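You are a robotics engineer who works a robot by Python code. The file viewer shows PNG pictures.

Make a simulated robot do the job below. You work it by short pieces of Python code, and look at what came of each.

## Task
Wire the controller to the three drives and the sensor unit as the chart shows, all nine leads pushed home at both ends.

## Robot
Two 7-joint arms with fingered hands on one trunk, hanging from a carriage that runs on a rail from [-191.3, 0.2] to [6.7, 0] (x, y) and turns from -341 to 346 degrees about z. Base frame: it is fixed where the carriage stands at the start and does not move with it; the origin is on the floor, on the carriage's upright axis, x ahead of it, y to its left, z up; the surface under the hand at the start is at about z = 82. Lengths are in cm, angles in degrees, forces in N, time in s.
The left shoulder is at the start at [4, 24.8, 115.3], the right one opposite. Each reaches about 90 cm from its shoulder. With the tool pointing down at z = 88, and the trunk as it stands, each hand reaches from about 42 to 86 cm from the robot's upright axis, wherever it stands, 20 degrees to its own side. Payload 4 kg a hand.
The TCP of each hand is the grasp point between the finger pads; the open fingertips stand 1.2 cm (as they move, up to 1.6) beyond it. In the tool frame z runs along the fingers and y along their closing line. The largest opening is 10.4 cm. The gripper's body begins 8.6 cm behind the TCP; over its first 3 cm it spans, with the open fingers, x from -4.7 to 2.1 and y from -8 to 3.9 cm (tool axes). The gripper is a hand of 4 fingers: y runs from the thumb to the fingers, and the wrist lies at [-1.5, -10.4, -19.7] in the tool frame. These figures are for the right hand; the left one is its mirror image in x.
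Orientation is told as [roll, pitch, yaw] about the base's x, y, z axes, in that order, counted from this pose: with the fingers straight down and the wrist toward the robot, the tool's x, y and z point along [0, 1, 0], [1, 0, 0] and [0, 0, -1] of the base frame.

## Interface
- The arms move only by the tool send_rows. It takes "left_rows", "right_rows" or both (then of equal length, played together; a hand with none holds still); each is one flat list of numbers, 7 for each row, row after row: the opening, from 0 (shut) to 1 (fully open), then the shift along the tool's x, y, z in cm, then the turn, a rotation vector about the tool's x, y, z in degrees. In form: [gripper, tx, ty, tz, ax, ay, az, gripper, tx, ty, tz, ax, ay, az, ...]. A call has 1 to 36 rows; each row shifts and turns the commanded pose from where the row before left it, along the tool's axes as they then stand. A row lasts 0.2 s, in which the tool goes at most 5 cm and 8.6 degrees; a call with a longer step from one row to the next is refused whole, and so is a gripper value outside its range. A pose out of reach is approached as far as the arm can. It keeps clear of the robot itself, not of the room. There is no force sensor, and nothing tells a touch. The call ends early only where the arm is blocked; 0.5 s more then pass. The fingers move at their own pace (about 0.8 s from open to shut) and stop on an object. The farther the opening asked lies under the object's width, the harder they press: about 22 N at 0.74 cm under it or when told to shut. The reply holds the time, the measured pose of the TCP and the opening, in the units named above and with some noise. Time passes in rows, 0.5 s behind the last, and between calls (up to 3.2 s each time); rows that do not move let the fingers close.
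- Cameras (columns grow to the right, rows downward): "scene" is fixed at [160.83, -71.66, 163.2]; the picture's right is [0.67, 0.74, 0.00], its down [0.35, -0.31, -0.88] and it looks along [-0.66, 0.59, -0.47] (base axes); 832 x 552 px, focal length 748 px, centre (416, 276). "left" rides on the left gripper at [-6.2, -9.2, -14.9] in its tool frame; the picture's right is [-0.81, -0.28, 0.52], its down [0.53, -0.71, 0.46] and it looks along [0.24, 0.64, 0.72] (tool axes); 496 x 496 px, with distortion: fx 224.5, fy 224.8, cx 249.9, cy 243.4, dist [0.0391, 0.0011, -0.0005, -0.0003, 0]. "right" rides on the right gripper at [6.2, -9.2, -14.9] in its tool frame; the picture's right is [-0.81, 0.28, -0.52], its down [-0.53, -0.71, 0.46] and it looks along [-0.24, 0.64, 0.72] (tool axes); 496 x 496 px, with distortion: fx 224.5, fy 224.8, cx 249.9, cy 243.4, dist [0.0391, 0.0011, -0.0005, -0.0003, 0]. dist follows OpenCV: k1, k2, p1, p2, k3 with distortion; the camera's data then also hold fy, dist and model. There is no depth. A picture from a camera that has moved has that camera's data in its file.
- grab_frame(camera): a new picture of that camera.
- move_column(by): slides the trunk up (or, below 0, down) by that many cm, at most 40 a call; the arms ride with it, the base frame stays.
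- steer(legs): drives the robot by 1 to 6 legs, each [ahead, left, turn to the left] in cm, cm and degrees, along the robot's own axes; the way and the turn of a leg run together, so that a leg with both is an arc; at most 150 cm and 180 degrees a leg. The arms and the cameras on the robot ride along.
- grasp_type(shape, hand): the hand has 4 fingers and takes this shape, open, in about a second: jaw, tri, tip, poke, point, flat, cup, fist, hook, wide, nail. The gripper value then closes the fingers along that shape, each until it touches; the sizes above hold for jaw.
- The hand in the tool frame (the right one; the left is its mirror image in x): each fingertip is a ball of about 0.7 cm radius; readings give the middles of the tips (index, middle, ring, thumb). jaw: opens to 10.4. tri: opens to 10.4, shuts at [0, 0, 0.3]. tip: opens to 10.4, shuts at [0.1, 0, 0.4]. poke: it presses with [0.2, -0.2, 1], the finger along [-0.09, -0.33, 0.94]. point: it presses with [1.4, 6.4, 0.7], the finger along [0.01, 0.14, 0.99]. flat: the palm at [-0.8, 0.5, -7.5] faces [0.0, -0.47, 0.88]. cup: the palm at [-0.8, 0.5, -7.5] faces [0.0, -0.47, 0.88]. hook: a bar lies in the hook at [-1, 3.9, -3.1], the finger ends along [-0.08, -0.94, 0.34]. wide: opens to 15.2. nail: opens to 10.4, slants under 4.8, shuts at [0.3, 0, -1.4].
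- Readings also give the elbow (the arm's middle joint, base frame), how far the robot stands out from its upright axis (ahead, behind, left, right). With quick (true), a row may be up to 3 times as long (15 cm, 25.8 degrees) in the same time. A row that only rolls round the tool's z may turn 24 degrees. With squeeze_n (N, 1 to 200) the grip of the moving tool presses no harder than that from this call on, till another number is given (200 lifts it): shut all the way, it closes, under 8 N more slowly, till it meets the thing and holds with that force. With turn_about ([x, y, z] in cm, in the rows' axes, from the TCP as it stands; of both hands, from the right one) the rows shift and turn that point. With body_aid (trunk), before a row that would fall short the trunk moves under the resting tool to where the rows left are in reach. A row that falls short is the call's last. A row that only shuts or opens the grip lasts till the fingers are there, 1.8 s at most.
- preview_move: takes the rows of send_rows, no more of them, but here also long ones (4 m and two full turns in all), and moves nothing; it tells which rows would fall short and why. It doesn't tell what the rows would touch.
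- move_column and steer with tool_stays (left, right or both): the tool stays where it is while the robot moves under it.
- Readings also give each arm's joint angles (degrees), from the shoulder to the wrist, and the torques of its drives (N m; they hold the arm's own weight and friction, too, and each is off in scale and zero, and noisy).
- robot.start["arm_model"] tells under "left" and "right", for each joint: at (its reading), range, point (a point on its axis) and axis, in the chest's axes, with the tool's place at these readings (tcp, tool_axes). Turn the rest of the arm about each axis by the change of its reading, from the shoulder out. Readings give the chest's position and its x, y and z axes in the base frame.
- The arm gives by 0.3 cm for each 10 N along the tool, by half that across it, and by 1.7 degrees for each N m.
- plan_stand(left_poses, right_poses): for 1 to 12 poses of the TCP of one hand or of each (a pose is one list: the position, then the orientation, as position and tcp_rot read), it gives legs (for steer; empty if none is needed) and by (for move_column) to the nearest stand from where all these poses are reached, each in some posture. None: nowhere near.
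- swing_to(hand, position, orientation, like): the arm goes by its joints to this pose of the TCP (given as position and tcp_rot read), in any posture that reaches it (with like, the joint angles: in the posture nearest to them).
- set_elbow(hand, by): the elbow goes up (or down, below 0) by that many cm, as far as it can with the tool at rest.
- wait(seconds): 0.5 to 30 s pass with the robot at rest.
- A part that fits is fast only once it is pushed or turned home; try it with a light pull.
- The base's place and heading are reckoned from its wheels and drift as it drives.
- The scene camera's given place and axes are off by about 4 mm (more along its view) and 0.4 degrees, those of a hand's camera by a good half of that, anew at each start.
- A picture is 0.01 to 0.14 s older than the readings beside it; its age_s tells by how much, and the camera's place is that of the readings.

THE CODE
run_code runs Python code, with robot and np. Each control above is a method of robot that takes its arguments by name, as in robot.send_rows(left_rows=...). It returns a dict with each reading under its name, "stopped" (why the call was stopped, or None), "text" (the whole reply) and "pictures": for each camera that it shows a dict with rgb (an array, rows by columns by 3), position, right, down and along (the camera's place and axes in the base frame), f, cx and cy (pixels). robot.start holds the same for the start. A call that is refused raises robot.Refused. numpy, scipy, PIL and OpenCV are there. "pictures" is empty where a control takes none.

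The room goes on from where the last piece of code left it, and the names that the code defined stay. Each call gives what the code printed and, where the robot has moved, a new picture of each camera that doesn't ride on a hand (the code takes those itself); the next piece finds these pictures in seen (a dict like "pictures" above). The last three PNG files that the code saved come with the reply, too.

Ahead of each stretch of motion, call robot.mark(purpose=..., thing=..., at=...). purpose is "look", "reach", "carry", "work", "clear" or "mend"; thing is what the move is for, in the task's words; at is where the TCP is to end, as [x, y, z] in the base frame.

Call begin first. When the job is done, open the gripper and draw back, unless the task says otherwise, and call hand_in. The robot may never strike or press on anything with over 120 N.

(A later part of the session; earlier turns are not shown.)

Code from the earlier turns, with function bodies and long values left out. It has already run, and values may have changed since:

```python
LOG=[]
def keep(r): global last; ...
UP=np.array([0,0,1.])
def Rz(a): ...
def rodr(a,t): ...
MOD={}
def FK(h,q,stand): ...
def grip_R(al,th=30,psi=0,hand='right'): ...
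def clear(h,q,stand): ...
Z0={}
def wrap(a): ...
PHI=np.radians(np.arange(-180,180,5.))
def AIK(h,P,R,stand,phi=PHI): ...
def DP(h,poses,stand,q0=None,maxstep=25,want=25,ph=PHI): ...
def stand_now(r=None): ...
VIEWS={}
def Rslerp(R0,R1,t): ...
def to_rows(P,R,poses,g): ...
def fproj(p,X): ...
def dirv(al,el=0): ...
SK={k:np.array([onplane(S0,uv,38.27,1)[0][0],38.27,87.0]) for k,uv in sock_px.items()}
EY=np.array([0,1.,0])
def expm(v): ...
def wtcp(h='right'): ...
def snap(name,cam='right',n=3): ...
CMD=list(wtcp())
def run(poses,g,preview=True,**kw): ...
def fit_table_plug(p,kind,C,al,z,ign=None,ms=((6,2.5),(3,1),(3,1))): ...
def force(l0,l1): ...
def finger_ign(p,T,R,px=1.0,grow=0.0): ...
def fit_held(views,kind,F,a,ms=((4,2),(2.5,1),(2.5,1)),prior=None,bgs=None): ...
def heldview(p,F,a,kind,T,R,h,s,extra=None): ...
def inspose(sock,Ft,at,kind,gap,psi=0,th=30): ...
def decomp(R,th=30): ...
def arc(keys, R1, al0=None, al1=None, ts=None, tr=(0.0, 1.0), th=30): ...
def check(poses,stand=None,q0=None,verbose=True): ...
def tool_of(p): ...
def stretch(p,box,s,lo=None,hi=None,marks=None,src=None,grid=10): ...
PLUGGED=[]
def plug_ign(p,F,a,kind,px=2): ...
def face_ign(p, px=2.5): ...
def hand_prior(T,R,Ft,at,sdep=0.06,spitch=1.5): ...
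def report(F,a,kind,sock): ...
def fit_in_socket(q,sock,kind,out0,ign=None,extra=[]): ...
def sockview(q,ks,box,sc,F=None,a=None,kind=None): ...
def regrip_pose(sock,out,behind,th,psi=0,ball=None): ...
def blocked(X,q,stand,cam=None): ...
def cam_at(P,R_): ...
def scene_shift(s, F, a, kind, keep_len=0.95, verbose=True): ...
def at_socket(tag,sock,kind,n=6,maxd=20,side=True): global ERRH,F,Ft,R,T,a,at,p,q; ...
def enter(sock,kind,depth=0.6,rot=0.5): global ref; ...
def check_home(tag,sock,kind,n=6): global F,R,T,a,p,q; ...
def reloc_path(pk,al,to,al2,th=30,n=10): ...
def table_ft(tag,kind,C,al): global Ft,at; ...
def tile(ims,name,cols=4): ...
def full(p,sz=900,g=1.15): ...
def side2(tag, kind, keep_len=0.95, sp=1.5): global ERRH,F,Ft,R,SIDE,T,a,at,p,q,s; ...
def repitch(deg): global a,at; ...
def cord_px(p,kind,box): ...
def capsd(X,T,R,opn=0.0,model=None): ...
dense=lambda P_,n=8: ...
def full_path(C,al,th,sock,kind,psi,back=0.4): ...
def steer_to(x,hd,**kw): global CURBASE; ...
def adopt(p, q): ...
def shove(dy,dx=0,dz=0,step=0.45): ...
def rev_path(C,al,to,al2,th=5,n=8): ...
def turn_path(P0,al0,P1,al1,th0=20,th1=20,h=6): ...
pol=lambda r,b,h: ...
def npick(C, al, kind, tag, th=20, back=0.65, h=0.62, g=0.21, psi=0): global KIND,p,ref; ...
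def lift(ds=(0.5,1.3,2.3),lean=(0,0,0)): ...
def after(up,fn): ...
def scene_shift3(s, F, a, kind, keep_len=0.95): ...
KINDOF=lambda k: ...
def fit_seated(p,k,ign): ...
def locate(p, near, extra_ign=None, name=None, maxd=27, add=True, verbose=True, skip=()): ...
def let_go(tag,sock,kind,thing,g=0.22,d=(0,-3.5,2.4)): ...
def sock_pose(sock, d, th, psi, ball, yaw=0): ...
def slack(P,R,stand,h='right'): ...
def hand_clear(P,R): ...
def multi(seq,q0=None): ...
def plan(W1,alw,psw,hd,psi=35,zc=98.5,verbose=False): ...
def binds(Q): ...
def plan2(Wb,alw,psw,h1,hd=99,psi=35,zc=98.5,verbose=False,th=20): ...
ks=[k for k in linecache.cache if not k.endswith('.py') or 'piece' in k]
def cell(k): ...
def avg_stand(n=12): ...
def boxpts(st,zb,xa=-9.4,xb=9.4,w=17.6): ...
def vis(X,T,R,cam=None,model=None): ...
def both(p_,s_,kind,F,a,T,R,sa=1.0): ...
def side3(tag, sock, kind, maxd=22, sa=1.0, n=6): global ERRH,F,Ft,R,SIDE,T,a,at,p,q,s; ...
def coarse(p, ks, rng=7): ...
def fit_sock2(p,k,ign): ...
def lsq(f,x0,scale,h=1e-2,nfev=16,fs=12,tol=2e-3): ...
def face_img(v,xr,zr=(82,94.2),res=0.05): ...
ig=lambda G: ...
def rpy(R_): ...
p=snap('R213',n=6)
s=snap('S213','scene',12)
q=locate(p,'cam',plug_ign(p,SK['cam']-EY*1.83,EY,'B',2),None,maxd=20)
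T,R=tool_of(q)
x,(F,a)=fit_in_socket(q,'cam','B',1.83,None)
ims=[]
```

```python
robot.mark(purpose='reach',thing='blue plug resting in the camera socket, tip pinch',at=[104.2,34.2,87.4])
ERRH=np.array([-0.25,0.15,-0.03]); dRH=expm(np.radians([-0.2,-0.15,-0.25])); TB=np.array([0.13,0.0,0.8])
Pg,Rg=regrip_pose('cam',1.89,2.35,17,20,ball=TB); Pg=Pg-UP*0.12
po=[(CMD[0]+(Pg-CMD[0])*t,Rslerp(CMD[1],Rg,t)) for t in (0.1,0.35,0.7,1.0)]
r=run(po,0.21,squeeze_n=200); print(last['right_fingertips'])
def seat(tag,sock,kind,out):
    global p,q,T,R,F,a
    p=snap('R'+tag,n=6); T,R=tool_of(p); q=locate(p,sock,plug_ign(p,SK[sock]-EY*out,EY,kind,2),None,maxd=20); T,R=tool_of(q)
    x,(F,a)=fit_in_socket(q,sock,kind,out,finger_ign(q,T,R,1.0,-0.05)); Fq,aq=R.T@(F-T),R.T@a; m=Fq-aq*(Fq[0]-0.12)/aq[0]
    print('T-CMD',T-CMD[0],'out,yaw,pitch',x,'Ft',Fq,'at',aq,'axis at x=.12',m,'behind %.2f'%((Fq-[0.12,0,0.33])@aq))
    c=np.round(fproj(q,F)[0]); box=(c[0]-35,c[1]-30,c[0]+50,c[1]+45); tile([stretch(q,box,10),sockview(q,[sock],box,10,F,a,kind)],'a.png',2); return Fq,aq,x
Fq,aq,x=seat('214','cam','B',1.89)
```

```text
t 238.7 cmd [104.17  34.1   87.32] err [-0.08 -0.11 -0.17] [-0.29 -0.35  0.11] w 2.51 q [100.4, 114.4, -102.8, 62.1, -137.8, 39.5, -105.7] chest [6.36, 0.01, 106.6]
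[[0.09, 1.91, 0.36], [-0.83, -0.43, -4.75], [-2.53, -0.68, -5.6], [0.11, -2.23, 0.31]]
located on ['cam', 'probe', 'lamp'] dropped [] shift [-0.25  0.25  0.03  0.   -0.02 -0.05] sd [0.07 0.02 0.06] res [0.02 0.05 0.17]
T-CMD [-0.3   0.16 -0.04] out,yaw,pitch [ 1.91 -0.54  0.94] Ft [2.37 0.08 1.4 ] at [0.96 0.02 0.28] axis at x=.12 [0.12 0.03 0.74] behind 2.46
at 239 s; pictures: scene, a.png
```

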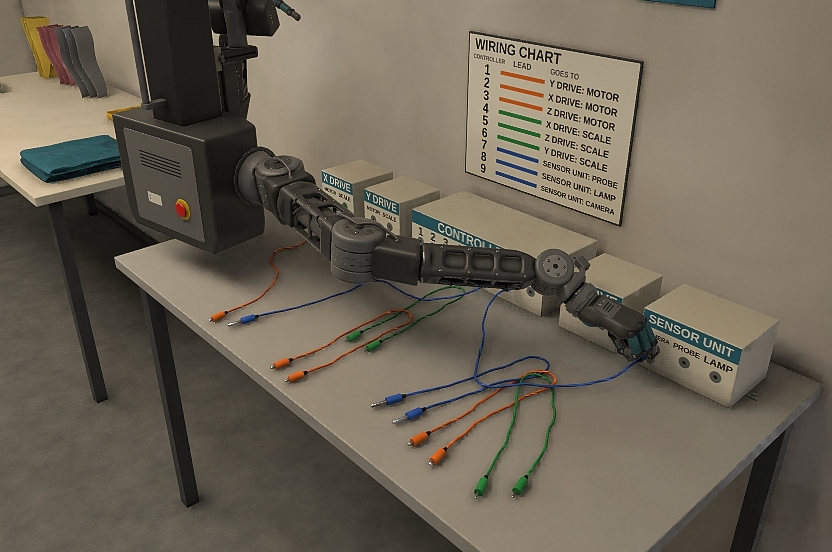

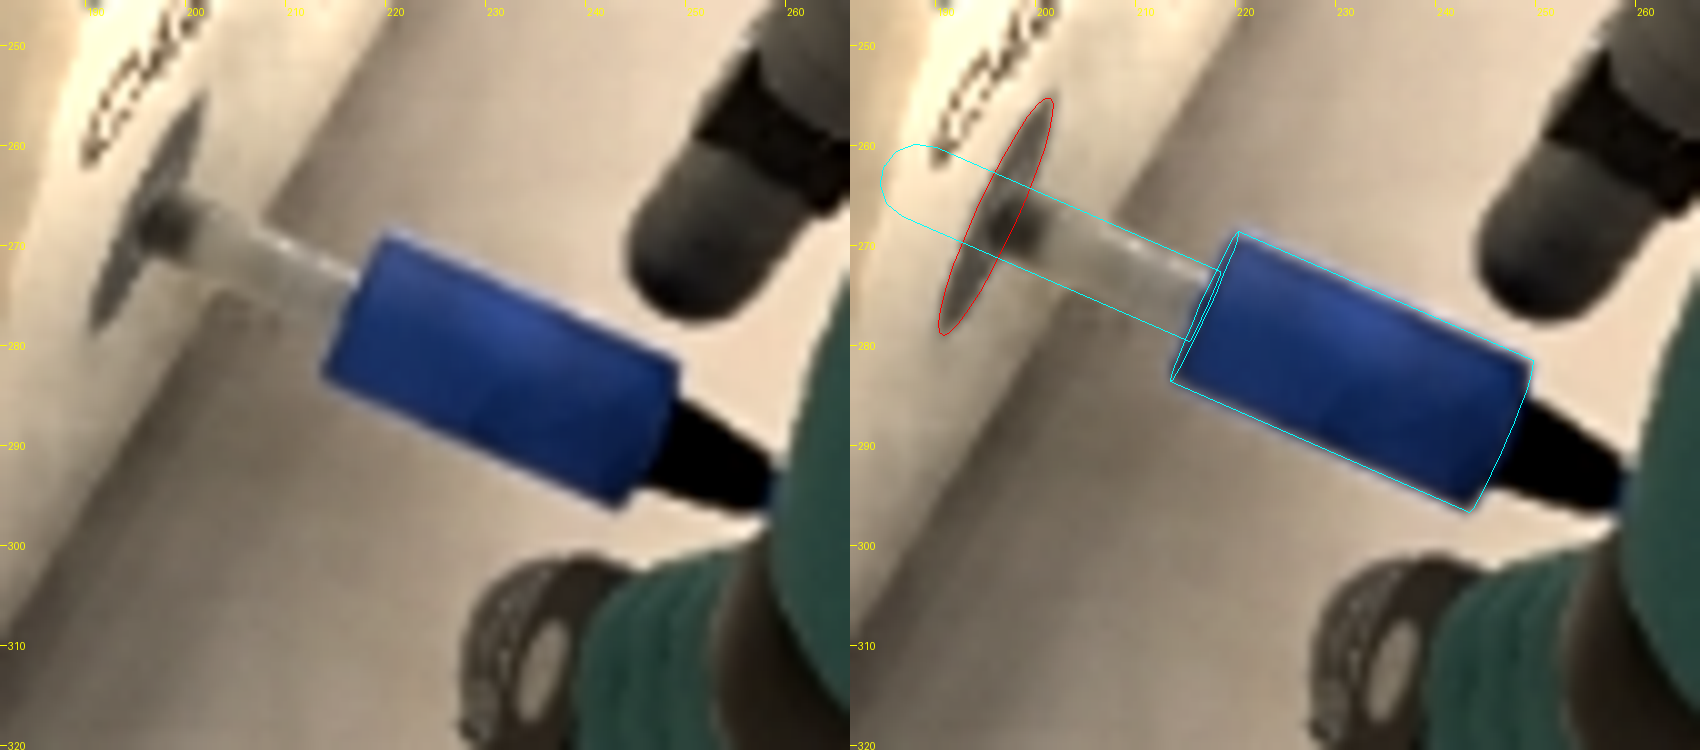

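```python
SOFF=np.array([-0.2,0.05,0.02])   # true place minus reading, at this stand
def rslack(Ptrue,R_,zc=None):
    st=stand_now(); return slack(Ptrue-SOFF,R_,(st[0],99.6,st[2] if zc is None else zc))
print('reading',last['right_position'],'located',T)
Fq2=Fq-aq*0.2
for zc in (106.6,100.5,99,98):
    row=[]
    for ps in (42,46,49,52):
        row.append([round(rslack(*inspose('lamp',Fq2,aq,'B',g_,ps,17),zc),2) for g_ in (2.5,0.8,0,-1.1)])
    print(zc,row)
Pi,Ri=inspose('lamp',Fq2,aq,'B',2.5,46,17); Ppre=Pi+[-2.0,0,0.3]; print(rslack(Ppre,Ri),rslack(Ppre,Ri,100.5),hand_clear(Ppre,Ri).round(1))
P0=CMD[0]+EY*0.2; up=[(P0-EY*d,CMD[1]) for d in (0.5,1.2,2.0)]
po=after(up,lambda:arc([up[-1][0]+[2.0,-1.2,0.2],(up[-1][0]+Ppre)/2+[0.5,-0.9,0.2],Ppre-ERRH],Ri,th=17,tr=(0.15,1.0)))
c,Q=check(up+po); print(np.round(Q[::2])); print([FK('right',q_,stand_now())[2][3].round(0) for q_ in Q[::3]],last['right_elbow'])
print(robot.preview_move(right_rows=to_rows(CMD[0],CMD[1],up+po,0))['text'][:300])
```

```text
reading [104.02, 34.16, 87.15] located [103.87  34.26  87.28]
106.6 [[np.float64(-0.77), np.float64(-1.18), np.float64(-1.38), np.float64(-1.68)], [np.float64(-0.61), np.float64(-1.02), np.float64(-1.22), np.float64(-1.52)], [np.float64(-0.58), np.float64(-0.98), np.float64(-1.19), np.float64(-1.49)], [np.float64(-0.62), np.float64(-1.03), np.float64(-1.23), np.float64(-1.53)]]
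100.5 [[np.float64(0.08), np.float64(-0.33), np.float64(-0.54), np.float64(-0.84)], [np.float64(0.37), np.float64(-0.04), np.float64(-0.25), np.float64(-0.55)], [np.float64(0.5), np.float64(0.09), np.float64(-0.12), np.float64(-0.42)], [np.float64(0.56), np.float64(0.15), np.float64(-0.06), np.float64(-0.36)]]
99 [[np.float64(0.2), np.float64(-0.21), np.float64(-0.42), np.float64(-0.72)], [np.float64(0.53), np.float64(0.12), np.float64(-0.09), np.float64(-0.39)], [np.float64(0.69), np.float64(0.27), np.float64(0.06), np.float64(-0.24)], [np.float64(0.77), np.float64(0.35), np.float64(0.14), np.float64(-0.16)]]
98 [[np.float64(0.27), np.float64(-0.14), np.float64(-0.35), np.float64(-0.65)], [np.float64(0.62), np.float64(0.2), np.float64(-0.01), np.float64(-0.31)], [np.float64(0.79), np.float64(0.38), np.float64(0.17), np.float64(-0.14)], [np.float64(0.89), np.float64(0.47), np.float64(0.26), np.float64(-0.04)]]
1.3547916520687124 2.3369921563138973 [ 8.1  5.8  8.7 11.1  7.6  7.3  4.2  5.8  7.7  6.   4.1  7.9  5.4]
n 8 cost 29105 margin 7 clear arm/hand/trunk [ 5.47  4.08 23.27] other arm 42.6 end q [ -49.   98.  -47.   33.    2.  -22. -165.]
[[ -29.  121.  -72.   62.  -45.   -6. -103.]
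 [ -27.  121.  -75.   64.  -46.   -8. -103.]
 [ -29.  114.  -74.   56.  -19.  -13. -132.]
 [ -45.  103.  -58.   40.    2.  -21. -157.]]
[array([ 58.,  20., 118.]), array([ 59.,  18., 118.]), array([ 61.,  18., 109.])] [62.19, 3.0, 104.21]
right hand would fall short: row 6, 7, 8 (row 6: joint 5 at its end (1 is at the shoulder); short by 0.3 cm and 1.0 degrees; another posture of the arm reaches the last pose; with body_aid the robot looks for a place from which the rows are in reach)
right fingertips at the last pose, as now bent (b
at 239 s; pictures: scene
```

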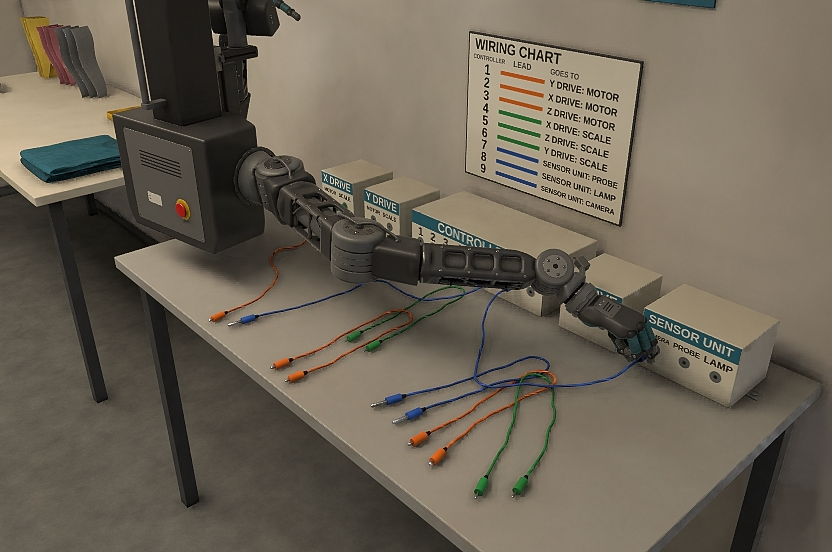

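```python
for ps,dx in ((40,-2.3),(37,-2.6),(34,-3.0)):
    Pi,Ri=inspose('lamp',Fq2,aq,'B',2.5,ps,17); Ppre=Pi+[dx,0,0.3]
    po=after(up,lambda:arc([up[-1][0]+[2.0,-1.2,0.2],(up[-1][0]+Ppre)/2+[0.5,-0.9,0.2],Ppre-ERRH],Ri,th=17,tr=(0.3,1.0)))
    print(ps,round(rslack(Ppre,Ri),2),round(rslack(Ppre,Ri,100.5),2)); c,Q=check(up+po); print(binds(Q))
    print(robot.preview_move(right_rows=to_rows(CMD[0],CMD[1],up+po,0))['text'][:200].split('\n')[0])
```

```text
40 1.35 2.13
n 8 cost 28878 margin 18 clear arm/hand/trunk [ 7.63  4.08 23.29] other arm 42.6 end q [ -47.  100.  -54.   33.   -2.  -14. -154.]
j7@7:18
right hand would fall short: row 8 (row 8: joint 5 at its end (1 is at the shoulder); short by 0.7 cm and 3.0 degrees; another posture of the arm reaches the last pose; with body_aid the robot looks f
37 1.38 2.07
n 7 cost 429 margin 5 clear arm/hand/trunk [ 8.31  4.08 23.92] other arm 42.6 end q [ 117.  105. -125.   33. -159.   16.  -91.]
j5@6:5
every row is in reach
34 1.43 2.02
n 7 cost 188 margin 18 clear arm/hand/trunk [ 8.31  4.08 23.92] other arm 42.6 end q [ 109.  104. -121.   34. -146.   17.  -99.]
j5@6:18
every row is in reach
at 239 s; pictures: scene
```

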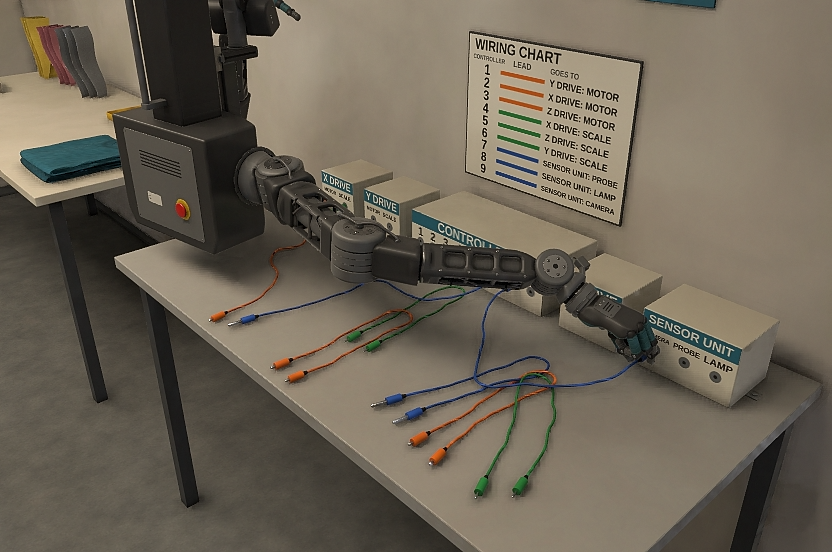

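```python
def swivel(q_,st):
    pts=FK('right',q_,st)[2]; S_,E_,W_=pts[1],pts[3],pts[5]; d=(W_-S_)/np.linalg.norm(W_-S_); rt=np.cross(d,UP); rt/=np.linalg.norm(rt); upv=np.cross(rt,d); e=E_-S_
    return np.degrees(np.arctan2(e@upv,e@rt)),np.linalg.norm(e-(e@d)*d)
z=Z0['right']; u_=z['E']-z['S']; f_=z['W']-z['E']; print('q4 at full stretch',np.degrees(np.arccos(u_@f_/np.linalg.norm(u_)/np.linalg.norm(f_))),swivel(np.array(last['right_joint angles']),stand_now()))
st=(6.3,99.6,98.3)
for ps,g_ in ((46,0.8),(49,0.3),(52,0.0)):
    Pi,Ri=inspose('lamp',Fq2,aq,'B',g_,ps,17); Q=AIK('right',Pi-SOFF,Ri,st); print(ps,'slack %.2f'%slack(Pi-SOFF,Ri,st),len(Q))
    sw=np.array([swivel(q_,st)[0] for q_ in Q])
    for t in (-90,-45,0,45,90,135):
        k=np.where(abs(wrap(sw-t))<3.1)[0]; seen_=[]
        for i in k:
            key=(np.sign(Q[i,5]),np.sign(Q[i,2]))
            if key in seen_: continue
            seen_.append(key); print('   swivel',t,np.round(Q[i]))
```

```text
q4 at full stretch 10.412967610879166 (np.float64(0.5023845963783603), np.float64(14.762911092371207))
46 slack 0.12 89
   swivel -90 [20. 75. 68. 17. -7. -9. 19.]
   swivel -45 [ -7.  79.  50.  17.   0. -10.  57.]
   swivel 0 [-40.  84.  37.  17.   7.  -9.  95.]
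   swivel 0 [ 140.   96. -143.   17.    7.   -9.   95.]
   swivel 45 [ 28.  92. -75.  17.  11.  -8. 137.]
   swivel 135 [  97.   78.  127.   17.   -0.   -7. -122.]
49 slack 0.16 119
   swivel -90 [ 20.  74.  69.  18. -16.  -6.  26.]
   swivel -45 [ -6.  78.  49.  18. -21.  -9.  77.]
   swivel -45 [  -6.   78.   49.   18.  159.    9. -103.]
   swivel 0 [-34.  83.  33.  18. -15. -11. 115.]
   swivel 45 [ 40.  91. -86.  18.  -4. -12. 149.]
   swivel 135 [  94.   77.  130.   18.   18.  -10. -142.]
   swivel 135 [  94.   77.  130.   18. -162.   10.   38.]
52 slack 0.17 128
   swivel -90 [ 19.  73.  69.  19. -41.  -3.  51.]
   swivel -90 [  19.   73.   69.   19.  139.    3. -129.]
   swivel -45 [ -4.  77.  48.  19. -47.  -8. 102.]
   swivel -45 [ -4.  77.  48.  19. 133.   8. -78.]
   swivel 0 [-29.  82.  28.  19. -31. -13. 131.]
   swivel 0 [-29.  82.  28.  19. 149.  13. -49.]
   swivel 45 [  74.   91. -120.   19.  -12.  -15.  157.]
   swivel 135 [  90.   77.  134.   19.   27.  -14. -152.]
   swivel 135 [  90.   77.  134.   19. -153.   14.   28.]
at 239 s; pictures: none, as the robot has not moved
```

```python
def fam(Q): return np.round((Q[:,0]+Q[:,2]+Q[:,4]+Q[:,6]-99)/360)
from scipy.optimize import minimize
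lo,hi=MOD['right']['rng'].T
def best_reach(q0,d,hd=99.6,zc=98.3,ball=(0.12,0.03,0.76),m=5,th=None,yaw=0):
    # largest x of the pinch at the lamp's height, d before the face, plug level and along y
    st=(6.3,hd,zc); ball=np.array(ball)
    def pose(q_): P_,A_,_,_=FK('right',q_,st); return P_+A_@ball,A_
    cons=[{'type':'eq','fun':lambda q_:np.r_[pose(q_)[0][1:]-[38.81-d,86.71],10*pose(q_)[1][:,1]@dirv(90-yaw)]}]
    if th is not None: cons.append({'type':'eq','fun':lambda q_:10*(pose(q_)[1][:,2]@dirv(90-yaw)-np.sin(np.radians(th)))})
    r=minimize(lambda q_:-pose(q_)[0][0],q0,bounds=list(zip(lo+[m,m,m,1,m,m,m],hi-m)),constraints=cons,method='SLSQP',options=dict(maxiter=400,ftol=1e-8))
    P_,A_=pose(r.x); return round(P_[0]-116.35,2),np.round(r.x),'theta %.0f psi %.0f'%(np.degrees(np.arcsin(A_[1,2])),np.degrees(np.arcsin(A_[2,1])))
for nm,q0 in (('now, bend down',[100,95,-110,15,-150,8,-95]),('now, bend up',[100,92,-115,12,-85,-7,-160]),('flipped',[80,92,-110,12,-20,-10,145])):
    for th in (17,None):
        print(nm,th,[best_reach(np.array(q0,float),d,th=th) for d in (5.2,4.1)])
```

```text
now, bend down 17 [(np.float64(0.0), array([  65.,   84., -142.,    6., -159.,    5.,  -22.]), 'theta 17 psi 47'), (np.float64(-0.25), array([  62.,   83., -142.,    5., -159.,    6.,  -20.]), 'theta 17 psi 49')]
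now, bend down None [(np.float64(0.25), array([  66.,   83., -142.,    8., -159.,   15.,  -27.]), 'theta 12 psi 54'), (np.float64(-0.09), array([  67.,   82., -142.,    8., -159.,   15.,  -29.]), 'theta 13 psi 53')]
now, bend up 17 [(np.float64(0.0), array([  65.,   84., -142.,    6., -159.,    5.,  -22.]), 'theta 17 psi 47'), (np.float64(-0.25), array([  62.,   83., -142.,    5., -159.,    6.,  -20.]), 'theta 17 psi 49')]
now, bend up None [(np.float64(0.14), array([  58.,   85., -142.,    9.,   -8.,  -14., -167.]), 'theta 20 psi 53'), (np.float64(-0.19), array([  60.,   84., -142.,    9.,   -9.,  -13., -167.]), 'theta 21 psi 53')]
flipped 17 [(np.float64(0.24), array([ 11.,  85., -37.,  10., -35., -13., 160.]), 'theta 17 psi 54'), (np.float64(-0.08), array([ 17.,  84., -37.,  10., -35., -13., 155.]), 'theta 17 psi 54')]
flipped None [(np.float64(0.28), array([  67.,   84., -139.,   10.,    8.,  -16.,  162.]), 'theta 14 psi 54'), (np.float64(-0.06), array([  68.,   84., -136.,   10.,    6.,  -16.,  161.]), 'theta 15 psi 54')]
at 239 s; pictures: none, as the robot has not moved
```

```python
import re
def pv(poses):
    t=robot.preview_move(right_rows=to_rows(CMD[0],CMD[1],poses,0.21))['text']; return t.split('\n')[0][:230]
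DZ=UP*(last['chest position'][2]-98.3); ballg=np.array([0.12,0.03,0.76])
def lp(dx,d,th,ps,yaw=0):
    # commanded pose for the pinch at the lamp (reading's frame), raised to stand in for the lower chest
    R_=grip_R(90-yaw,th,ps); return SK['lamp']-SOFF+[dx,-d,0]-R_@ballg+DZ,R_
for th in (13,17):
    for pe in (43,46,49,52):
        path=[(CMD[0]+[2,-3,4],CMD[1]),lp(-5,7.5,th,30),lp(-3,7,th,36),lp(-1.6,6.5,th,40),lp(-1.0,6,th,(40+pe)/2),lp(-0.7,5.5,th,pe-1)]
        xs=np.arange(-0.6,1.3,0.1); path+=[lp(x_,5.2,th,pe) for x_ in xs]
        t=pv(path); m=re.search(r'\(row (\d+)',t); i=int(m.group(1)) if m else None
        print(th,pe,'first short at dx',None if i is None else (round(xs[i-7],1) if i>=7 else 'row %d'%i),'model slack there %.2f'%(slack(*path[i-1],(6.36,99.6,last['chest position'][2])) if i else 0),t[t.find('('):][:110])
```

```text
13 43 first short at dx 0.2 model slack there -0.42 (row 15: the arm is stretched; short by 0.4 cm and 0.0 degrees; no clear posture reaches the last pose from he
13 46 first short at dx 0.5 model slack there -0.45 (row 18: the arm is stretched; short by 0.4 cm and 1.0 degrees; no clear posture reaches the last pose from he
13 49 first short at dx 0.6 model slack there -0.37 (row 19: joint 1 at its end (1 is at the shoulder); short by 0.3 cm and 0.0 degrees; no clear posture reaches 
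13 52 first short at dx 0.6 model slack there -0.27 (row 19: joint 1, 5 at its end (1 is at the shoulder); short by 0.3 cm and 2.0 degrees; no clear posture reach
17 43 first short at dx 0.2 model slack there -0.39 (row 15: the arm is stretched; short by 0.3 cm and 0.0 degrees; no clear posture reaches the last pose from he
17 46 first short at dx row 6 model slack there 0.72 (row 6: joint 5 at its end (1 is at the shoulder); short by 0.4 cm and 2.0 degrees; no clear posture reaches t
17 49 first short at dx row 6 model slack there 0.90 (row 6: joint 5 at its end (1 is at the shoulder); short by 0.7 cm and 5.0 degrees; no clear posture reaches t
17 52 first short at dx row 5 model slack there 1.21 (row 5: joint 5 at its end (1 is at the shoulder); short by 0.4 cm and 3.0 degrees; no clear posture reaches t
at 239 s; pictures: scene
```

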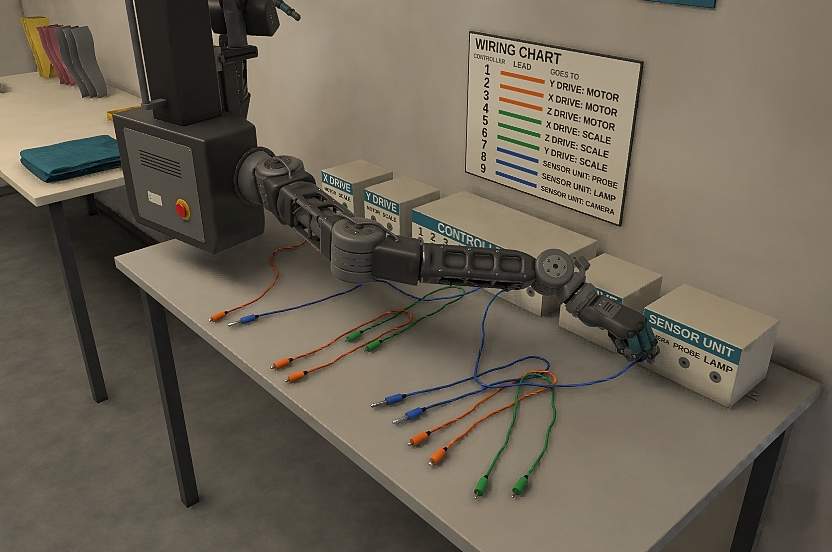

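```python
st=(6.36,99.6,last['chest position'][2]); q0=np.array(last['right_joint angles']); 
def fkpose(q_):
    P_,A_,_,_=FK('right',q_,st); return P_,A_
P00,A00=fkpose(q0); off=CMD[0]-P00; dR0=CMD[1]@A00.T
Pa=CMD[0]-CMD[1][:,2]*2.5-EY*0.8
r=DP('right',[(CMD[0],CMD[1]),(Pa,CMD[1])],st,q0); qa=r[1][-1]; qb=qa.copy(); qb[4]+=180; qb[5]*=-1; qb[6]+=180; print(qa.round(0),qb.round(0))
def spin(t,lift=5.0,back=5.0):
    q_=qa+(qb-qa)*t; P_,A_=fkpose(q_); w=np.sin(np.pi*t)**0.8
    # swing the whole arm a little about the shoulder, up and away from the boxes
    S_=FK('right',qa,st)[2][1]; M=Rz(-back*w)@rodr(np.array([0.3,-0.95,0]),np.radians(lift*w*0.6))
    return S_+M@(P_-S_),M@A_
sp_=[spin(t) for t in np.linspace(0,1,41)]
print(np.round([hand_clear(*x).min() for x in sp_],1)); print(np.round([x[0] for x in sp_[::5]],0))
pre=[(Pa,CMD[1])]+[spin(t) for t in np.linspace(0,1,13)[1:]]
print(pv(pre))
for th in (15,17,22):
    for pe in (50,54):
        path=pre+[lp(-5,7.5,th,34),lp(-1.6,6.5,th,46),lp(-0.7,5.5,th,pe)]; n0=len(path)
        xs=np.arange(-0.4,1.3,0.1); path+=[lp(x_,5.2,th,pe) for x_ in xs]
        t=pv(path); m=re.search(r'\(row (\d+)',t); i=int(m.group(1)) if m else None
        print(th,pe,'first short at dx',None if i is None else (round(xs[i-n0-1],1) if i>n0 else 'row %d'%i),'model slack there %.2f'%(slack(*path[i-1],st) if i else 0),t[t.find('('):][:90])
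```

```text
[ 100.  118.  -98.   67. -137.   43. -109.] [100. 118. -98.  67.  43. -43.  71.]
[ 5.8  5.4  4.7  4.   3.4  3.   3.2  3.5  3.4  3.4  3.3  3.7  4.3  5.2  6.   6.2  6.6  7.2  7.9  8.7  9.2  9.3  9.5  9.7  9.9 10.2 10.4 10.6 10.8 11.  11.1 11.1 10.1  9.2  8.4  7.8  7.3  7.   6.9  6.4  5.8]
[[103.  33.  90.]
 [102.  37.  94.]
 [102.  39. 101.]
 [104.  37. 107.]
 [107.  33. 110.]
 [109.  30. 108.]
 [110.  28. 103.]
 [108.  29.  96.]
 [103.  33.  90.]]
every row is in reach
15 50 first short at dx 0.8 model slack there -0.51 (row 29: joint 3 at its end (1 is at the shoulder); short by 0.4 cm and 0.0 degrees; no cl
15 54 first short at dx 0.7 model slack there -0.35 (row 28: joint 3 at its end (1 is at the shoulder); short by 0.3 cm and 0.0 degrees; no cl
17 50 first short at dx 0.8 model slack there -0.54 (row 29: the arm is stretched; short by 0.4 cm and 0.0 degrees; no clear posture reaches t
17 54 first short at dx 0.8 model slack there -0.48 (row 29: joint 7 at its end (1 is at the shoulder); short by 0.4 cm and 0.0 degrees; no cl
22 50 first short at dx 0.6 model slack there -0.52 (row 27: joint 1, 3 at its end (1 is at the shoulder); short by 0.4 cm and 0.0 degrees; no
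22 54 first short at dx 0.5 model slack there -0.40 (row 26: joint 1, 3, 7 at its end (1 is at the shoulder); short by 0.3 cm and 0.0 degrees;
at 239 s; pictures: scene
```

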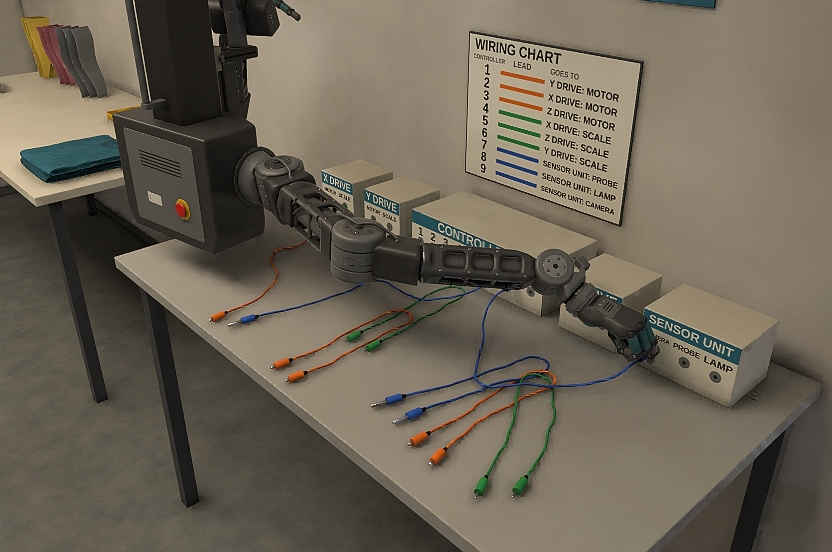

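```python
from scipy.optimize import brentq
def at_slack(sl,d,th,ps):
    dx=brentq(lambda x_:slack(*lp(x_,d,th,ps),st)-sl,-8,3); return lp(dx,d,th,ps),dx
for th in (13,14,15,16):
    for pe in (47,49,51):
        path=[(CMD[0]+[2,-3,4],CMD[1]),lp(-5,7.5,th,30),at_slack(1.5,7.5,th,37)[0],at_slack(0.6,7,th,40)[0],at_slack(0.25,6.5,th,42)[0],at_slack(0.12,6,th,43)[0]]
        path+=[at_slack(0.08,5.6-0.4*t,th,43+(pe-43)*t)[0] for t in (0.25,0.5,0.75,1)]; n0=len(path); x0_=at_slack(0.08,5.2,th,pe)[1]
        xs=x0_+np.arange(0.1,0.9,0.05); path+=[lp(x_,5.2,th,pe) for x_ in xs]
        t=pv(path); m=re.search(r'\(row (\d+)',t); i=int(m.group(1)) if m else None
        r=DP('right',path[:n0],st,q0,maxstep=90,ph=np.radians(np.arange(0,360,2.)) if PHI.max()<7 else np.arange(0,360,2.))
        print(th,pe,'dx at slack .08: %.2f'%x0_,'short at',None if i is None else (round(xs[i-n0-1],2) if i>n0 else 'row %d'%i),t[t.find(':',t.find('(')):][:78].replace('(1 is at the shoulder)',''),None if r is None else (r[1][5].round(0),r[1][-1].round(0)))
```

```text
13 47 dx at slack .08: 0.01 short at 0.56 : the arm is stretched; short by 0.4 cm and 0.0 degrees; no clear posture reac (array([  25.,   92.,  -62.,   17., -140.,   12.,  -81.]), array([  15.,   90.,  -49.,   16., -164.,   13.,  -63.]))
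13 49 dx at slack .08: 0.13 short at 0.53 : joint 1 at its end ; short by 0.3 cm and 0.0 degrees;  (array([ -15.,   94.,  -38.,   17., -133.,   10.,  -73.]), array([ -63.,   95.,   -9.,   16., -156.,   13.,  -33.]))
13 51 dx at slack .08: 0.20 short at 0.75 : joint 5 at its end ; short by 0.4 cm and 0.0 degrees;  (array([ 77.,  74., 104.,  17., -62.,  -6., -18.]), array([ 51.,  72.,  93.,  16., -43.,   1.,  -3.]))
14 47 dx at slack .08: 0.03 short at 0.58 : the arm is stretched; short by 0.4 cm and 0.0 degrees; no clear posture reac (array([   5.,   93.,  -51.,   17., -138.,   10.,  -75.]), array([ -50.,   93.,  -10.,   16., -156.,   11.,  -44.]))
14 49 dx at slack .08: 0.14 short at 0.69 : joint 5 at its end ; short by 0.4 cm and 0.0 degrees;  (array([  -8.,   93.,  -44.,   17., -136.,    9.,  -71.]), array([ -62.,   95.,  -10.,   16., -160.,   12.,  -28.]))
14 51 dx at slack .08: 0.21 short at 0.71 : joint 3, 5 at its end ; short by 0.3 cm and 0.0 degree (array([ 76.,  75., 104.,  17., -53.,  -7., -27.]), array([ 45.,  72.,  88.,  16., -29.,  -0.,  -6.]))
15 47 dx at slack .08: 0.03 short at 0.58 : the arm is stretched; short by 0.4 cm and 0.0 degrees; no clear posture reac (array([  11.,   93.,  -57.,   17., -140.,    9.,  -72.]), array([ -45.,   93.,  -11.,   16., -162.,   11.,  -41.]))
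15 49 dx at slack .08: 0.14 short at 0.69 : joint 5 at its end ; short by 0.4 cm and 0.0 degrees;  (array([  -7.,   93.,  -47.,   17., -138.,    8.,  -66.]), array([ -62.,   95.,  -14.,   16., -164.,   12.,  -20.]))
15 51 dx at slack .08: 0.21 short at 0.71 : joint 3, 5 at its end ; short by 0.3 cm and 0.0 degree (array([ 74.,  75., 104.,  17., -44.,  -7., -33.]), array([ 41.,  73.,  85.,  16., -15.,  -1., -11.]))
16 47 dx at slack .08: 0.03 short at 0.58 : the arm is stretched; short by 0.4 cm and 0.0 degrees; no clear posture reac (array([   6.,   93.,  -56.,   17., -142.,    8.,  -66.]), array([ -50.,   94.,  -18.,   16., -164.,    9.,  -26.]))
16 49 dx at slack .08: 0.13 short at 0.68 : joint 3, 5 at its end ; short by 0.4 cm and 0.0 degree (array([ 83.,  76., 111.,  17., -39.,  -7., -53.]), array([ 47.,  73.,  90.,  16.,   3.,  -3., -39.]))
16 51 dx at slack .08: 0.20 short at 0.7 : joint 3, 5 at its end ; short by 0.3 cm and 0.0 degree (array([ 75.,  75., 105.,  17., -38.,  -8., -40.]), array([ 37.,  73.,  82.,  16.,   3.,  -1., -22.]))
at 239 s; pictures: scene
```

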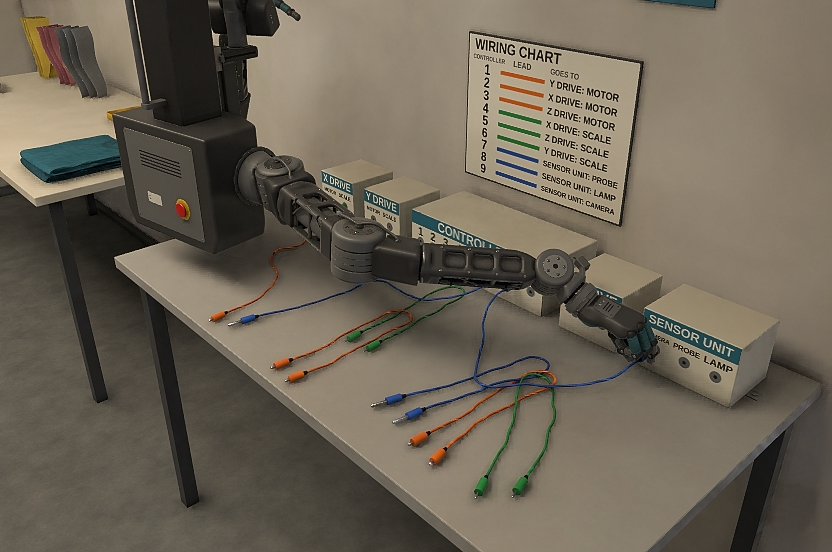

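```python
ref=dict(last)
r=run([(CMD[0]+EY*0.22,CMD[1])],0.21,preview=False)
r=keep(robot.send_rows(right_rows=[0,0,0,0,0,0,0],squeeze_n=200)); print(r['time'],r['right_gripper_width'],r['right_fingertips'][0],r['right_fingertips'][3],force(ref,last)[0])
Fq,aq,x=seat('215','cam','B',1.9)
```

```text
t 239.4 cmd [104.17  34.32  87.32] err [-0.11 -0.11 -0.17] [-0.39 -0.25 -0.03] w 2.0 q [100.4, 114.1, -102.8, 61.9, -137.8, 39.6, -105.6] chest [6.36, 0.0, 106.6]
240.7 0.68 [0.15, 0.98, 0.4] [-0.02, -1.14, 0.33] [ 0.48 -0.43  0.01]
located on ['cam', 'probe', 'lamp'] dropped [] shift [-0.41  0.18  0.1   0.   -0.05  0.  ] sd [0.07 0.02 0.06] res [0.02 0.01 0.3 ]
T-CMD [-0.35  0.08 -0.04] out,yaw,pitch [ 1.92 -0.8   0.43] Ft [2.22 0.11 1.36] at [0.96 0.02 0.29] axis at x=.12 [0.12 0.07 0.72] behind 2.31
at 241 s; pictures: scene, a.png
```

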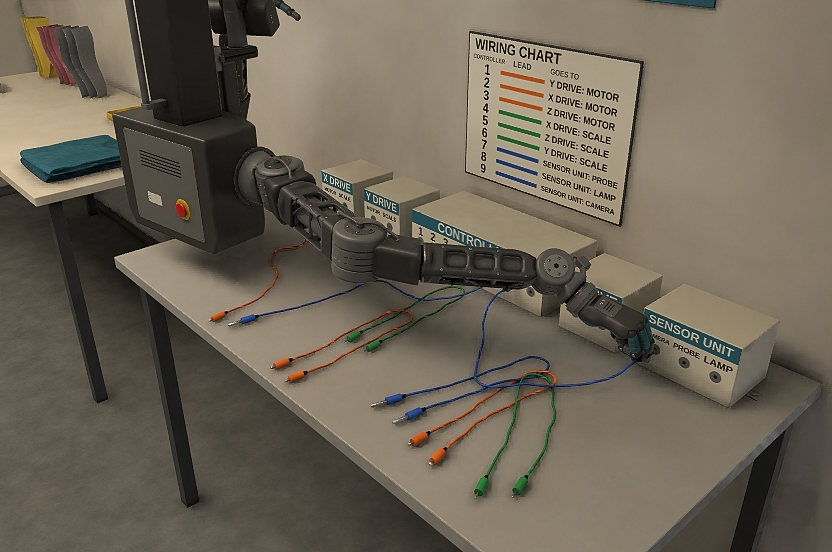

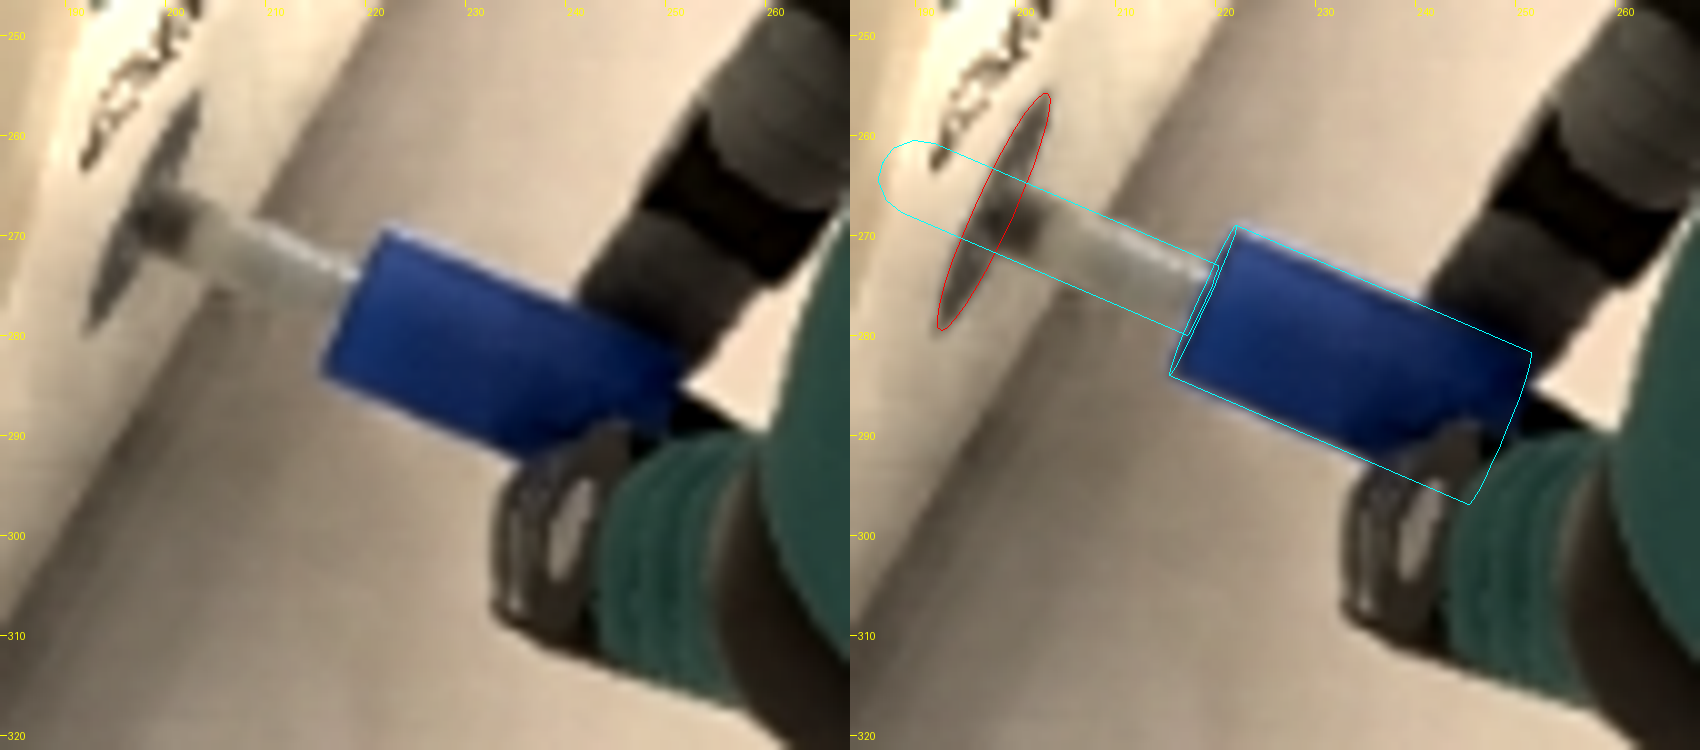

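```python
Ft,at=Fq.copy(),aq.copy(); ERRH=np.array([-0.3,0.12,-0.04])
robot.mark(purpose='carry',thing='blue lead from controller 8, plug to the lamp socket',at=[115.6,34.3,87.1])
Pi,Ri=inspose('lamp',Ft,at,'B',2.5,34,17); Ppre=Pi+[-3.0,0,0.3]
up=[(CMD[0]-EY*d,CMD[1]) for d in (0.45,1.1,1.9)]
po=after(up,lambda:arc([up[-1][0]+[2.0,-1.2,0.2],(up[-1][0]+Ppre)/2+[0.5,-0.9,0.2],Ppre-ERRH],Ri,th=17,tr=(0.3,1.0)))
r=run(up+po,0); print(last['right_fingertips'][0],last['right_fingertips'][3],last['right_elbow'])
p=snap('R216',n=2); T,R=tool_of(p); tile([heldview(p,T+R@Ft,R@at,'B',T,R,45,8)],'a.png',1)
```

```text
t 242.6 cmd [113.03  30.77  87.57] err [-0.23 -0.09 -0.08] [-0.18 -0.21 -0.08] w 0.63 q [106.0, 104.5, -119.5, 35.4, -148.1, 16.7, -95.0] chest [6.25, 0.13, 106.3]
[0.15, 0.98, 0.4] [-0.11, -1.11, 0.31] [62.62, 8.68, 103.29]
at 243 s; pictures: scene, a.png
```

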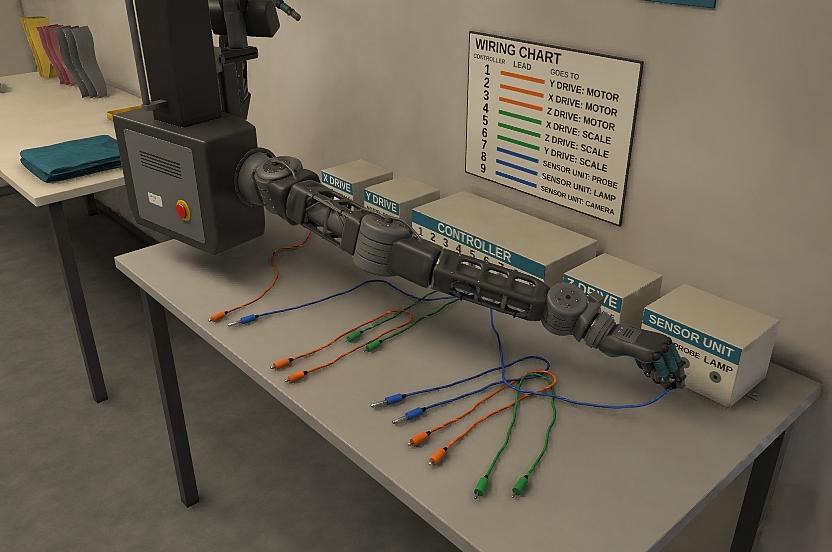

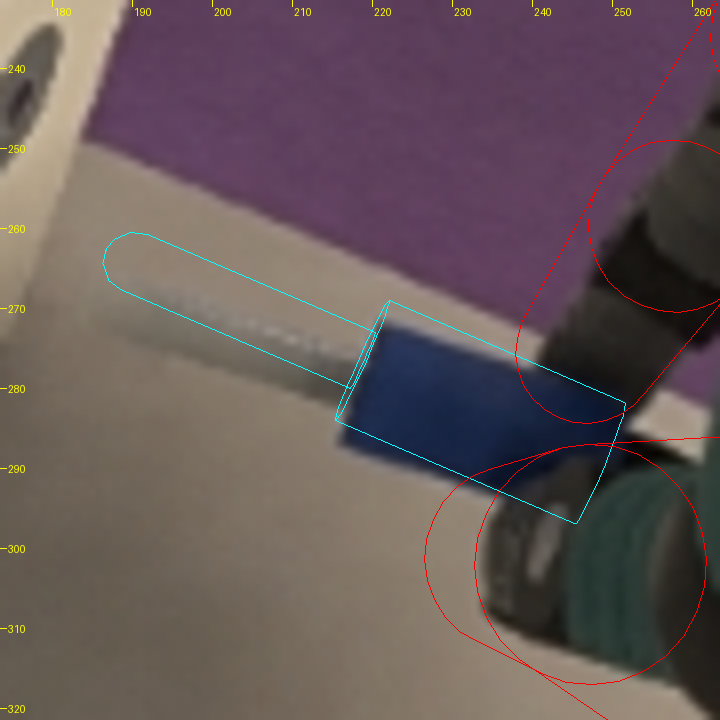

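```python
def held(tag,sock,kind,n=5,sdep=0.05,sp=1.0,maxd=25,scene=False,Fs=None,as_=None):
    global p,q,s,T,R,F,a,Ft,at,ERRH
    p=snap('R'+tag,n=n); T,R=tool_of(p); q=locate(p,sock,plug_ign(p,T+R@Ft,R@at,kind,4),None,maxd=maxd); T,R=tool_of(q); ERRH=T-CMD[0]
    fi=finger_ign(q,T,R,1.0,-0.05); gi=face_ign(q,1.5); ig=lambda G: fi(G)|gi(G)
    F,a,e=fit_held([(q,ig)],kind,T+R@(Ft if Fs is None else Fs),R@(at if as_ is None else as_),ms=((5,2.5),(4,2),(3,1),(3,1)),prior=hand_prior(T,R,Ft,at,sdep,sp))
    Fq,aq=R.T@(F-T),R.T@a; print('T-CMD',ERRH,'was',Ft,at,'now',Fq,aq,'axis at x=.12',Fq-aq*(Fq[0]-0.12)/aq[0],'%.1f'%e); report(F,a,kind,sock)
    c=np.round(fproj(q,F)[0]); box=(c[0]-55,c[1]-40,c[0]+45,c[1]+35); tile([stretch(q,box,9),sockview(q,[sock],box,9,F,a,kind)],'a.png',2); return Fq,aq
Fq,aq=held('217','lamp','B',Fs=Ft+[0,-0.25,0],as_=np.array([0.955,-0.08,0.29]))
for sp_ in (5,):
    fi=finger_ign(q,T,R,1.0,-0.05); F_,a_,e=fit_held([(q,fi)],'B',F,a,ms=((3,1),(3,1)),prior=hand_prior(T,R,Ft,at,0.05,sp_)); print('free pitch',R.T@(F_-T),R.T@a_,e)
```

```text
located on ['cam', 'probe', 'lamp'] dropped [] shift [-0.39  0.17 -0.04 -0.    0.02 -0.03] sd [0.03 0.02 0.03] res [0.06 0.08 0.02]
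T-CMD [-0.62  0.21 -0.02] was [2.22 0.11 1.36] [0.96 0.02 0.29] now [ 2.11 -0.08  1.44] [ 0.94 -0.06  0.33] axis at x=.12 [0.12 0.05 0.74] 2.9
tip-socket [-3.5  -2.51 -0.14] yaw 2.1 pitch -5.0
free pitch [ 2.08 -0.05  1.49] [ 0.93 -0.05  0.36] 2.896046233276708
at 243 s; pictures: a.png
```

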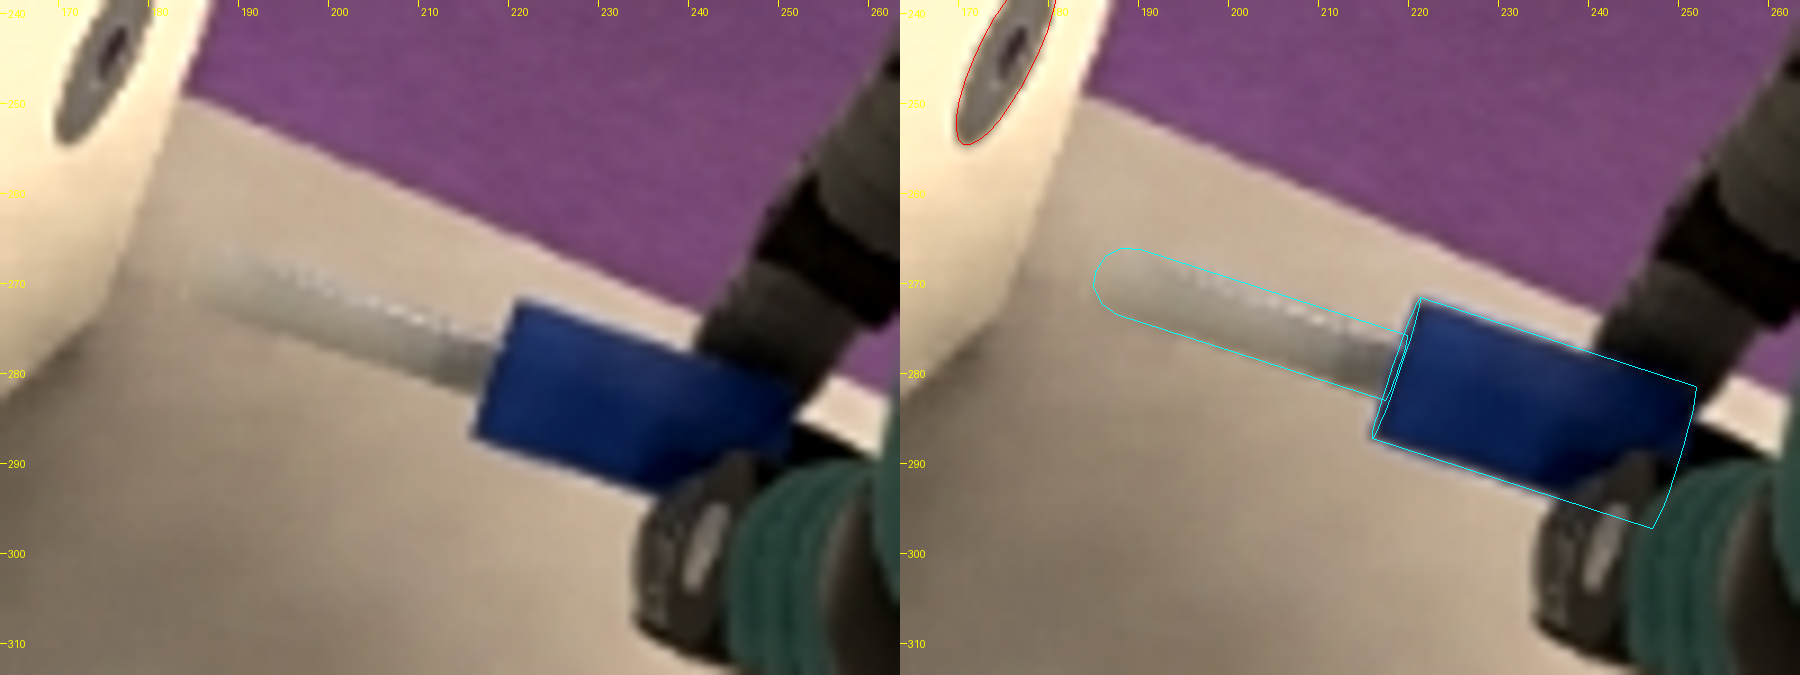

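```python
Ft,at=Fq.copy(),aq.copy()
q_=np.array(last['right_joint angles']); print('elbow',last['right_elbow'],'left clear',np.round(clear('left',np.array(last['left_joint angles']),(6.3,99.6,97.5)),1))
r=keep(robot.move_column(by=float(99.3-last['chest position'][2]),tool_stays='right')); print(r['time'],r['stopped'],r['chest position'],r['right_position'],r['right_joint angles'],r['right_elbow'],r['right_fingertips'][0],r['right_fingertips'][3],r['right_gripper_width'],r['trunk travel left (down, up)'])
print('was cmd',CMD[0],'now',wtcp()[0])
Fq,aq=held('218','lamp','B',sp=2)
```

```text
elbow [62.62, 8.68, 103.29] left clear [10.9 21.5 13.2]
244.2 None [6.37, -0.05, 99.55] [112.73, 30.79, 87.51] [100.7, 106.9, -98.3, 39.8, -140.6, 24.2, -116.3] [62.59, 7.48, 97.94] [0.15, 0.98, 0.4] [0.15, -1.25, 0.37] 0.63 [-11.7, 64.6]
was cmd [113.03  30.77  87.57] now [112.8   30.63  87.51]
located on ['cam', 'probe', 'lamp'] dropped [] shift [-0.62  0.25 -0.05 -0.    0.01  0.  ] sd [0.03 0.02 0.03] res [0.05 0.05 0.01]
T-CMD [-0.68  0.12  0.02] was [ 2.11 -0.08  1.44] [ 0.94 -0.06  0.33] now [2.16 0.16 1.53] [0.93 0.05 0.36] axis at x=.12 [0.12 0.05 0.73] 3.0
tip-socket [-3.   -2.53  0.07] yaw -4.2 pitch -3.0
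at 244 s; pictures: scene, a.png
```

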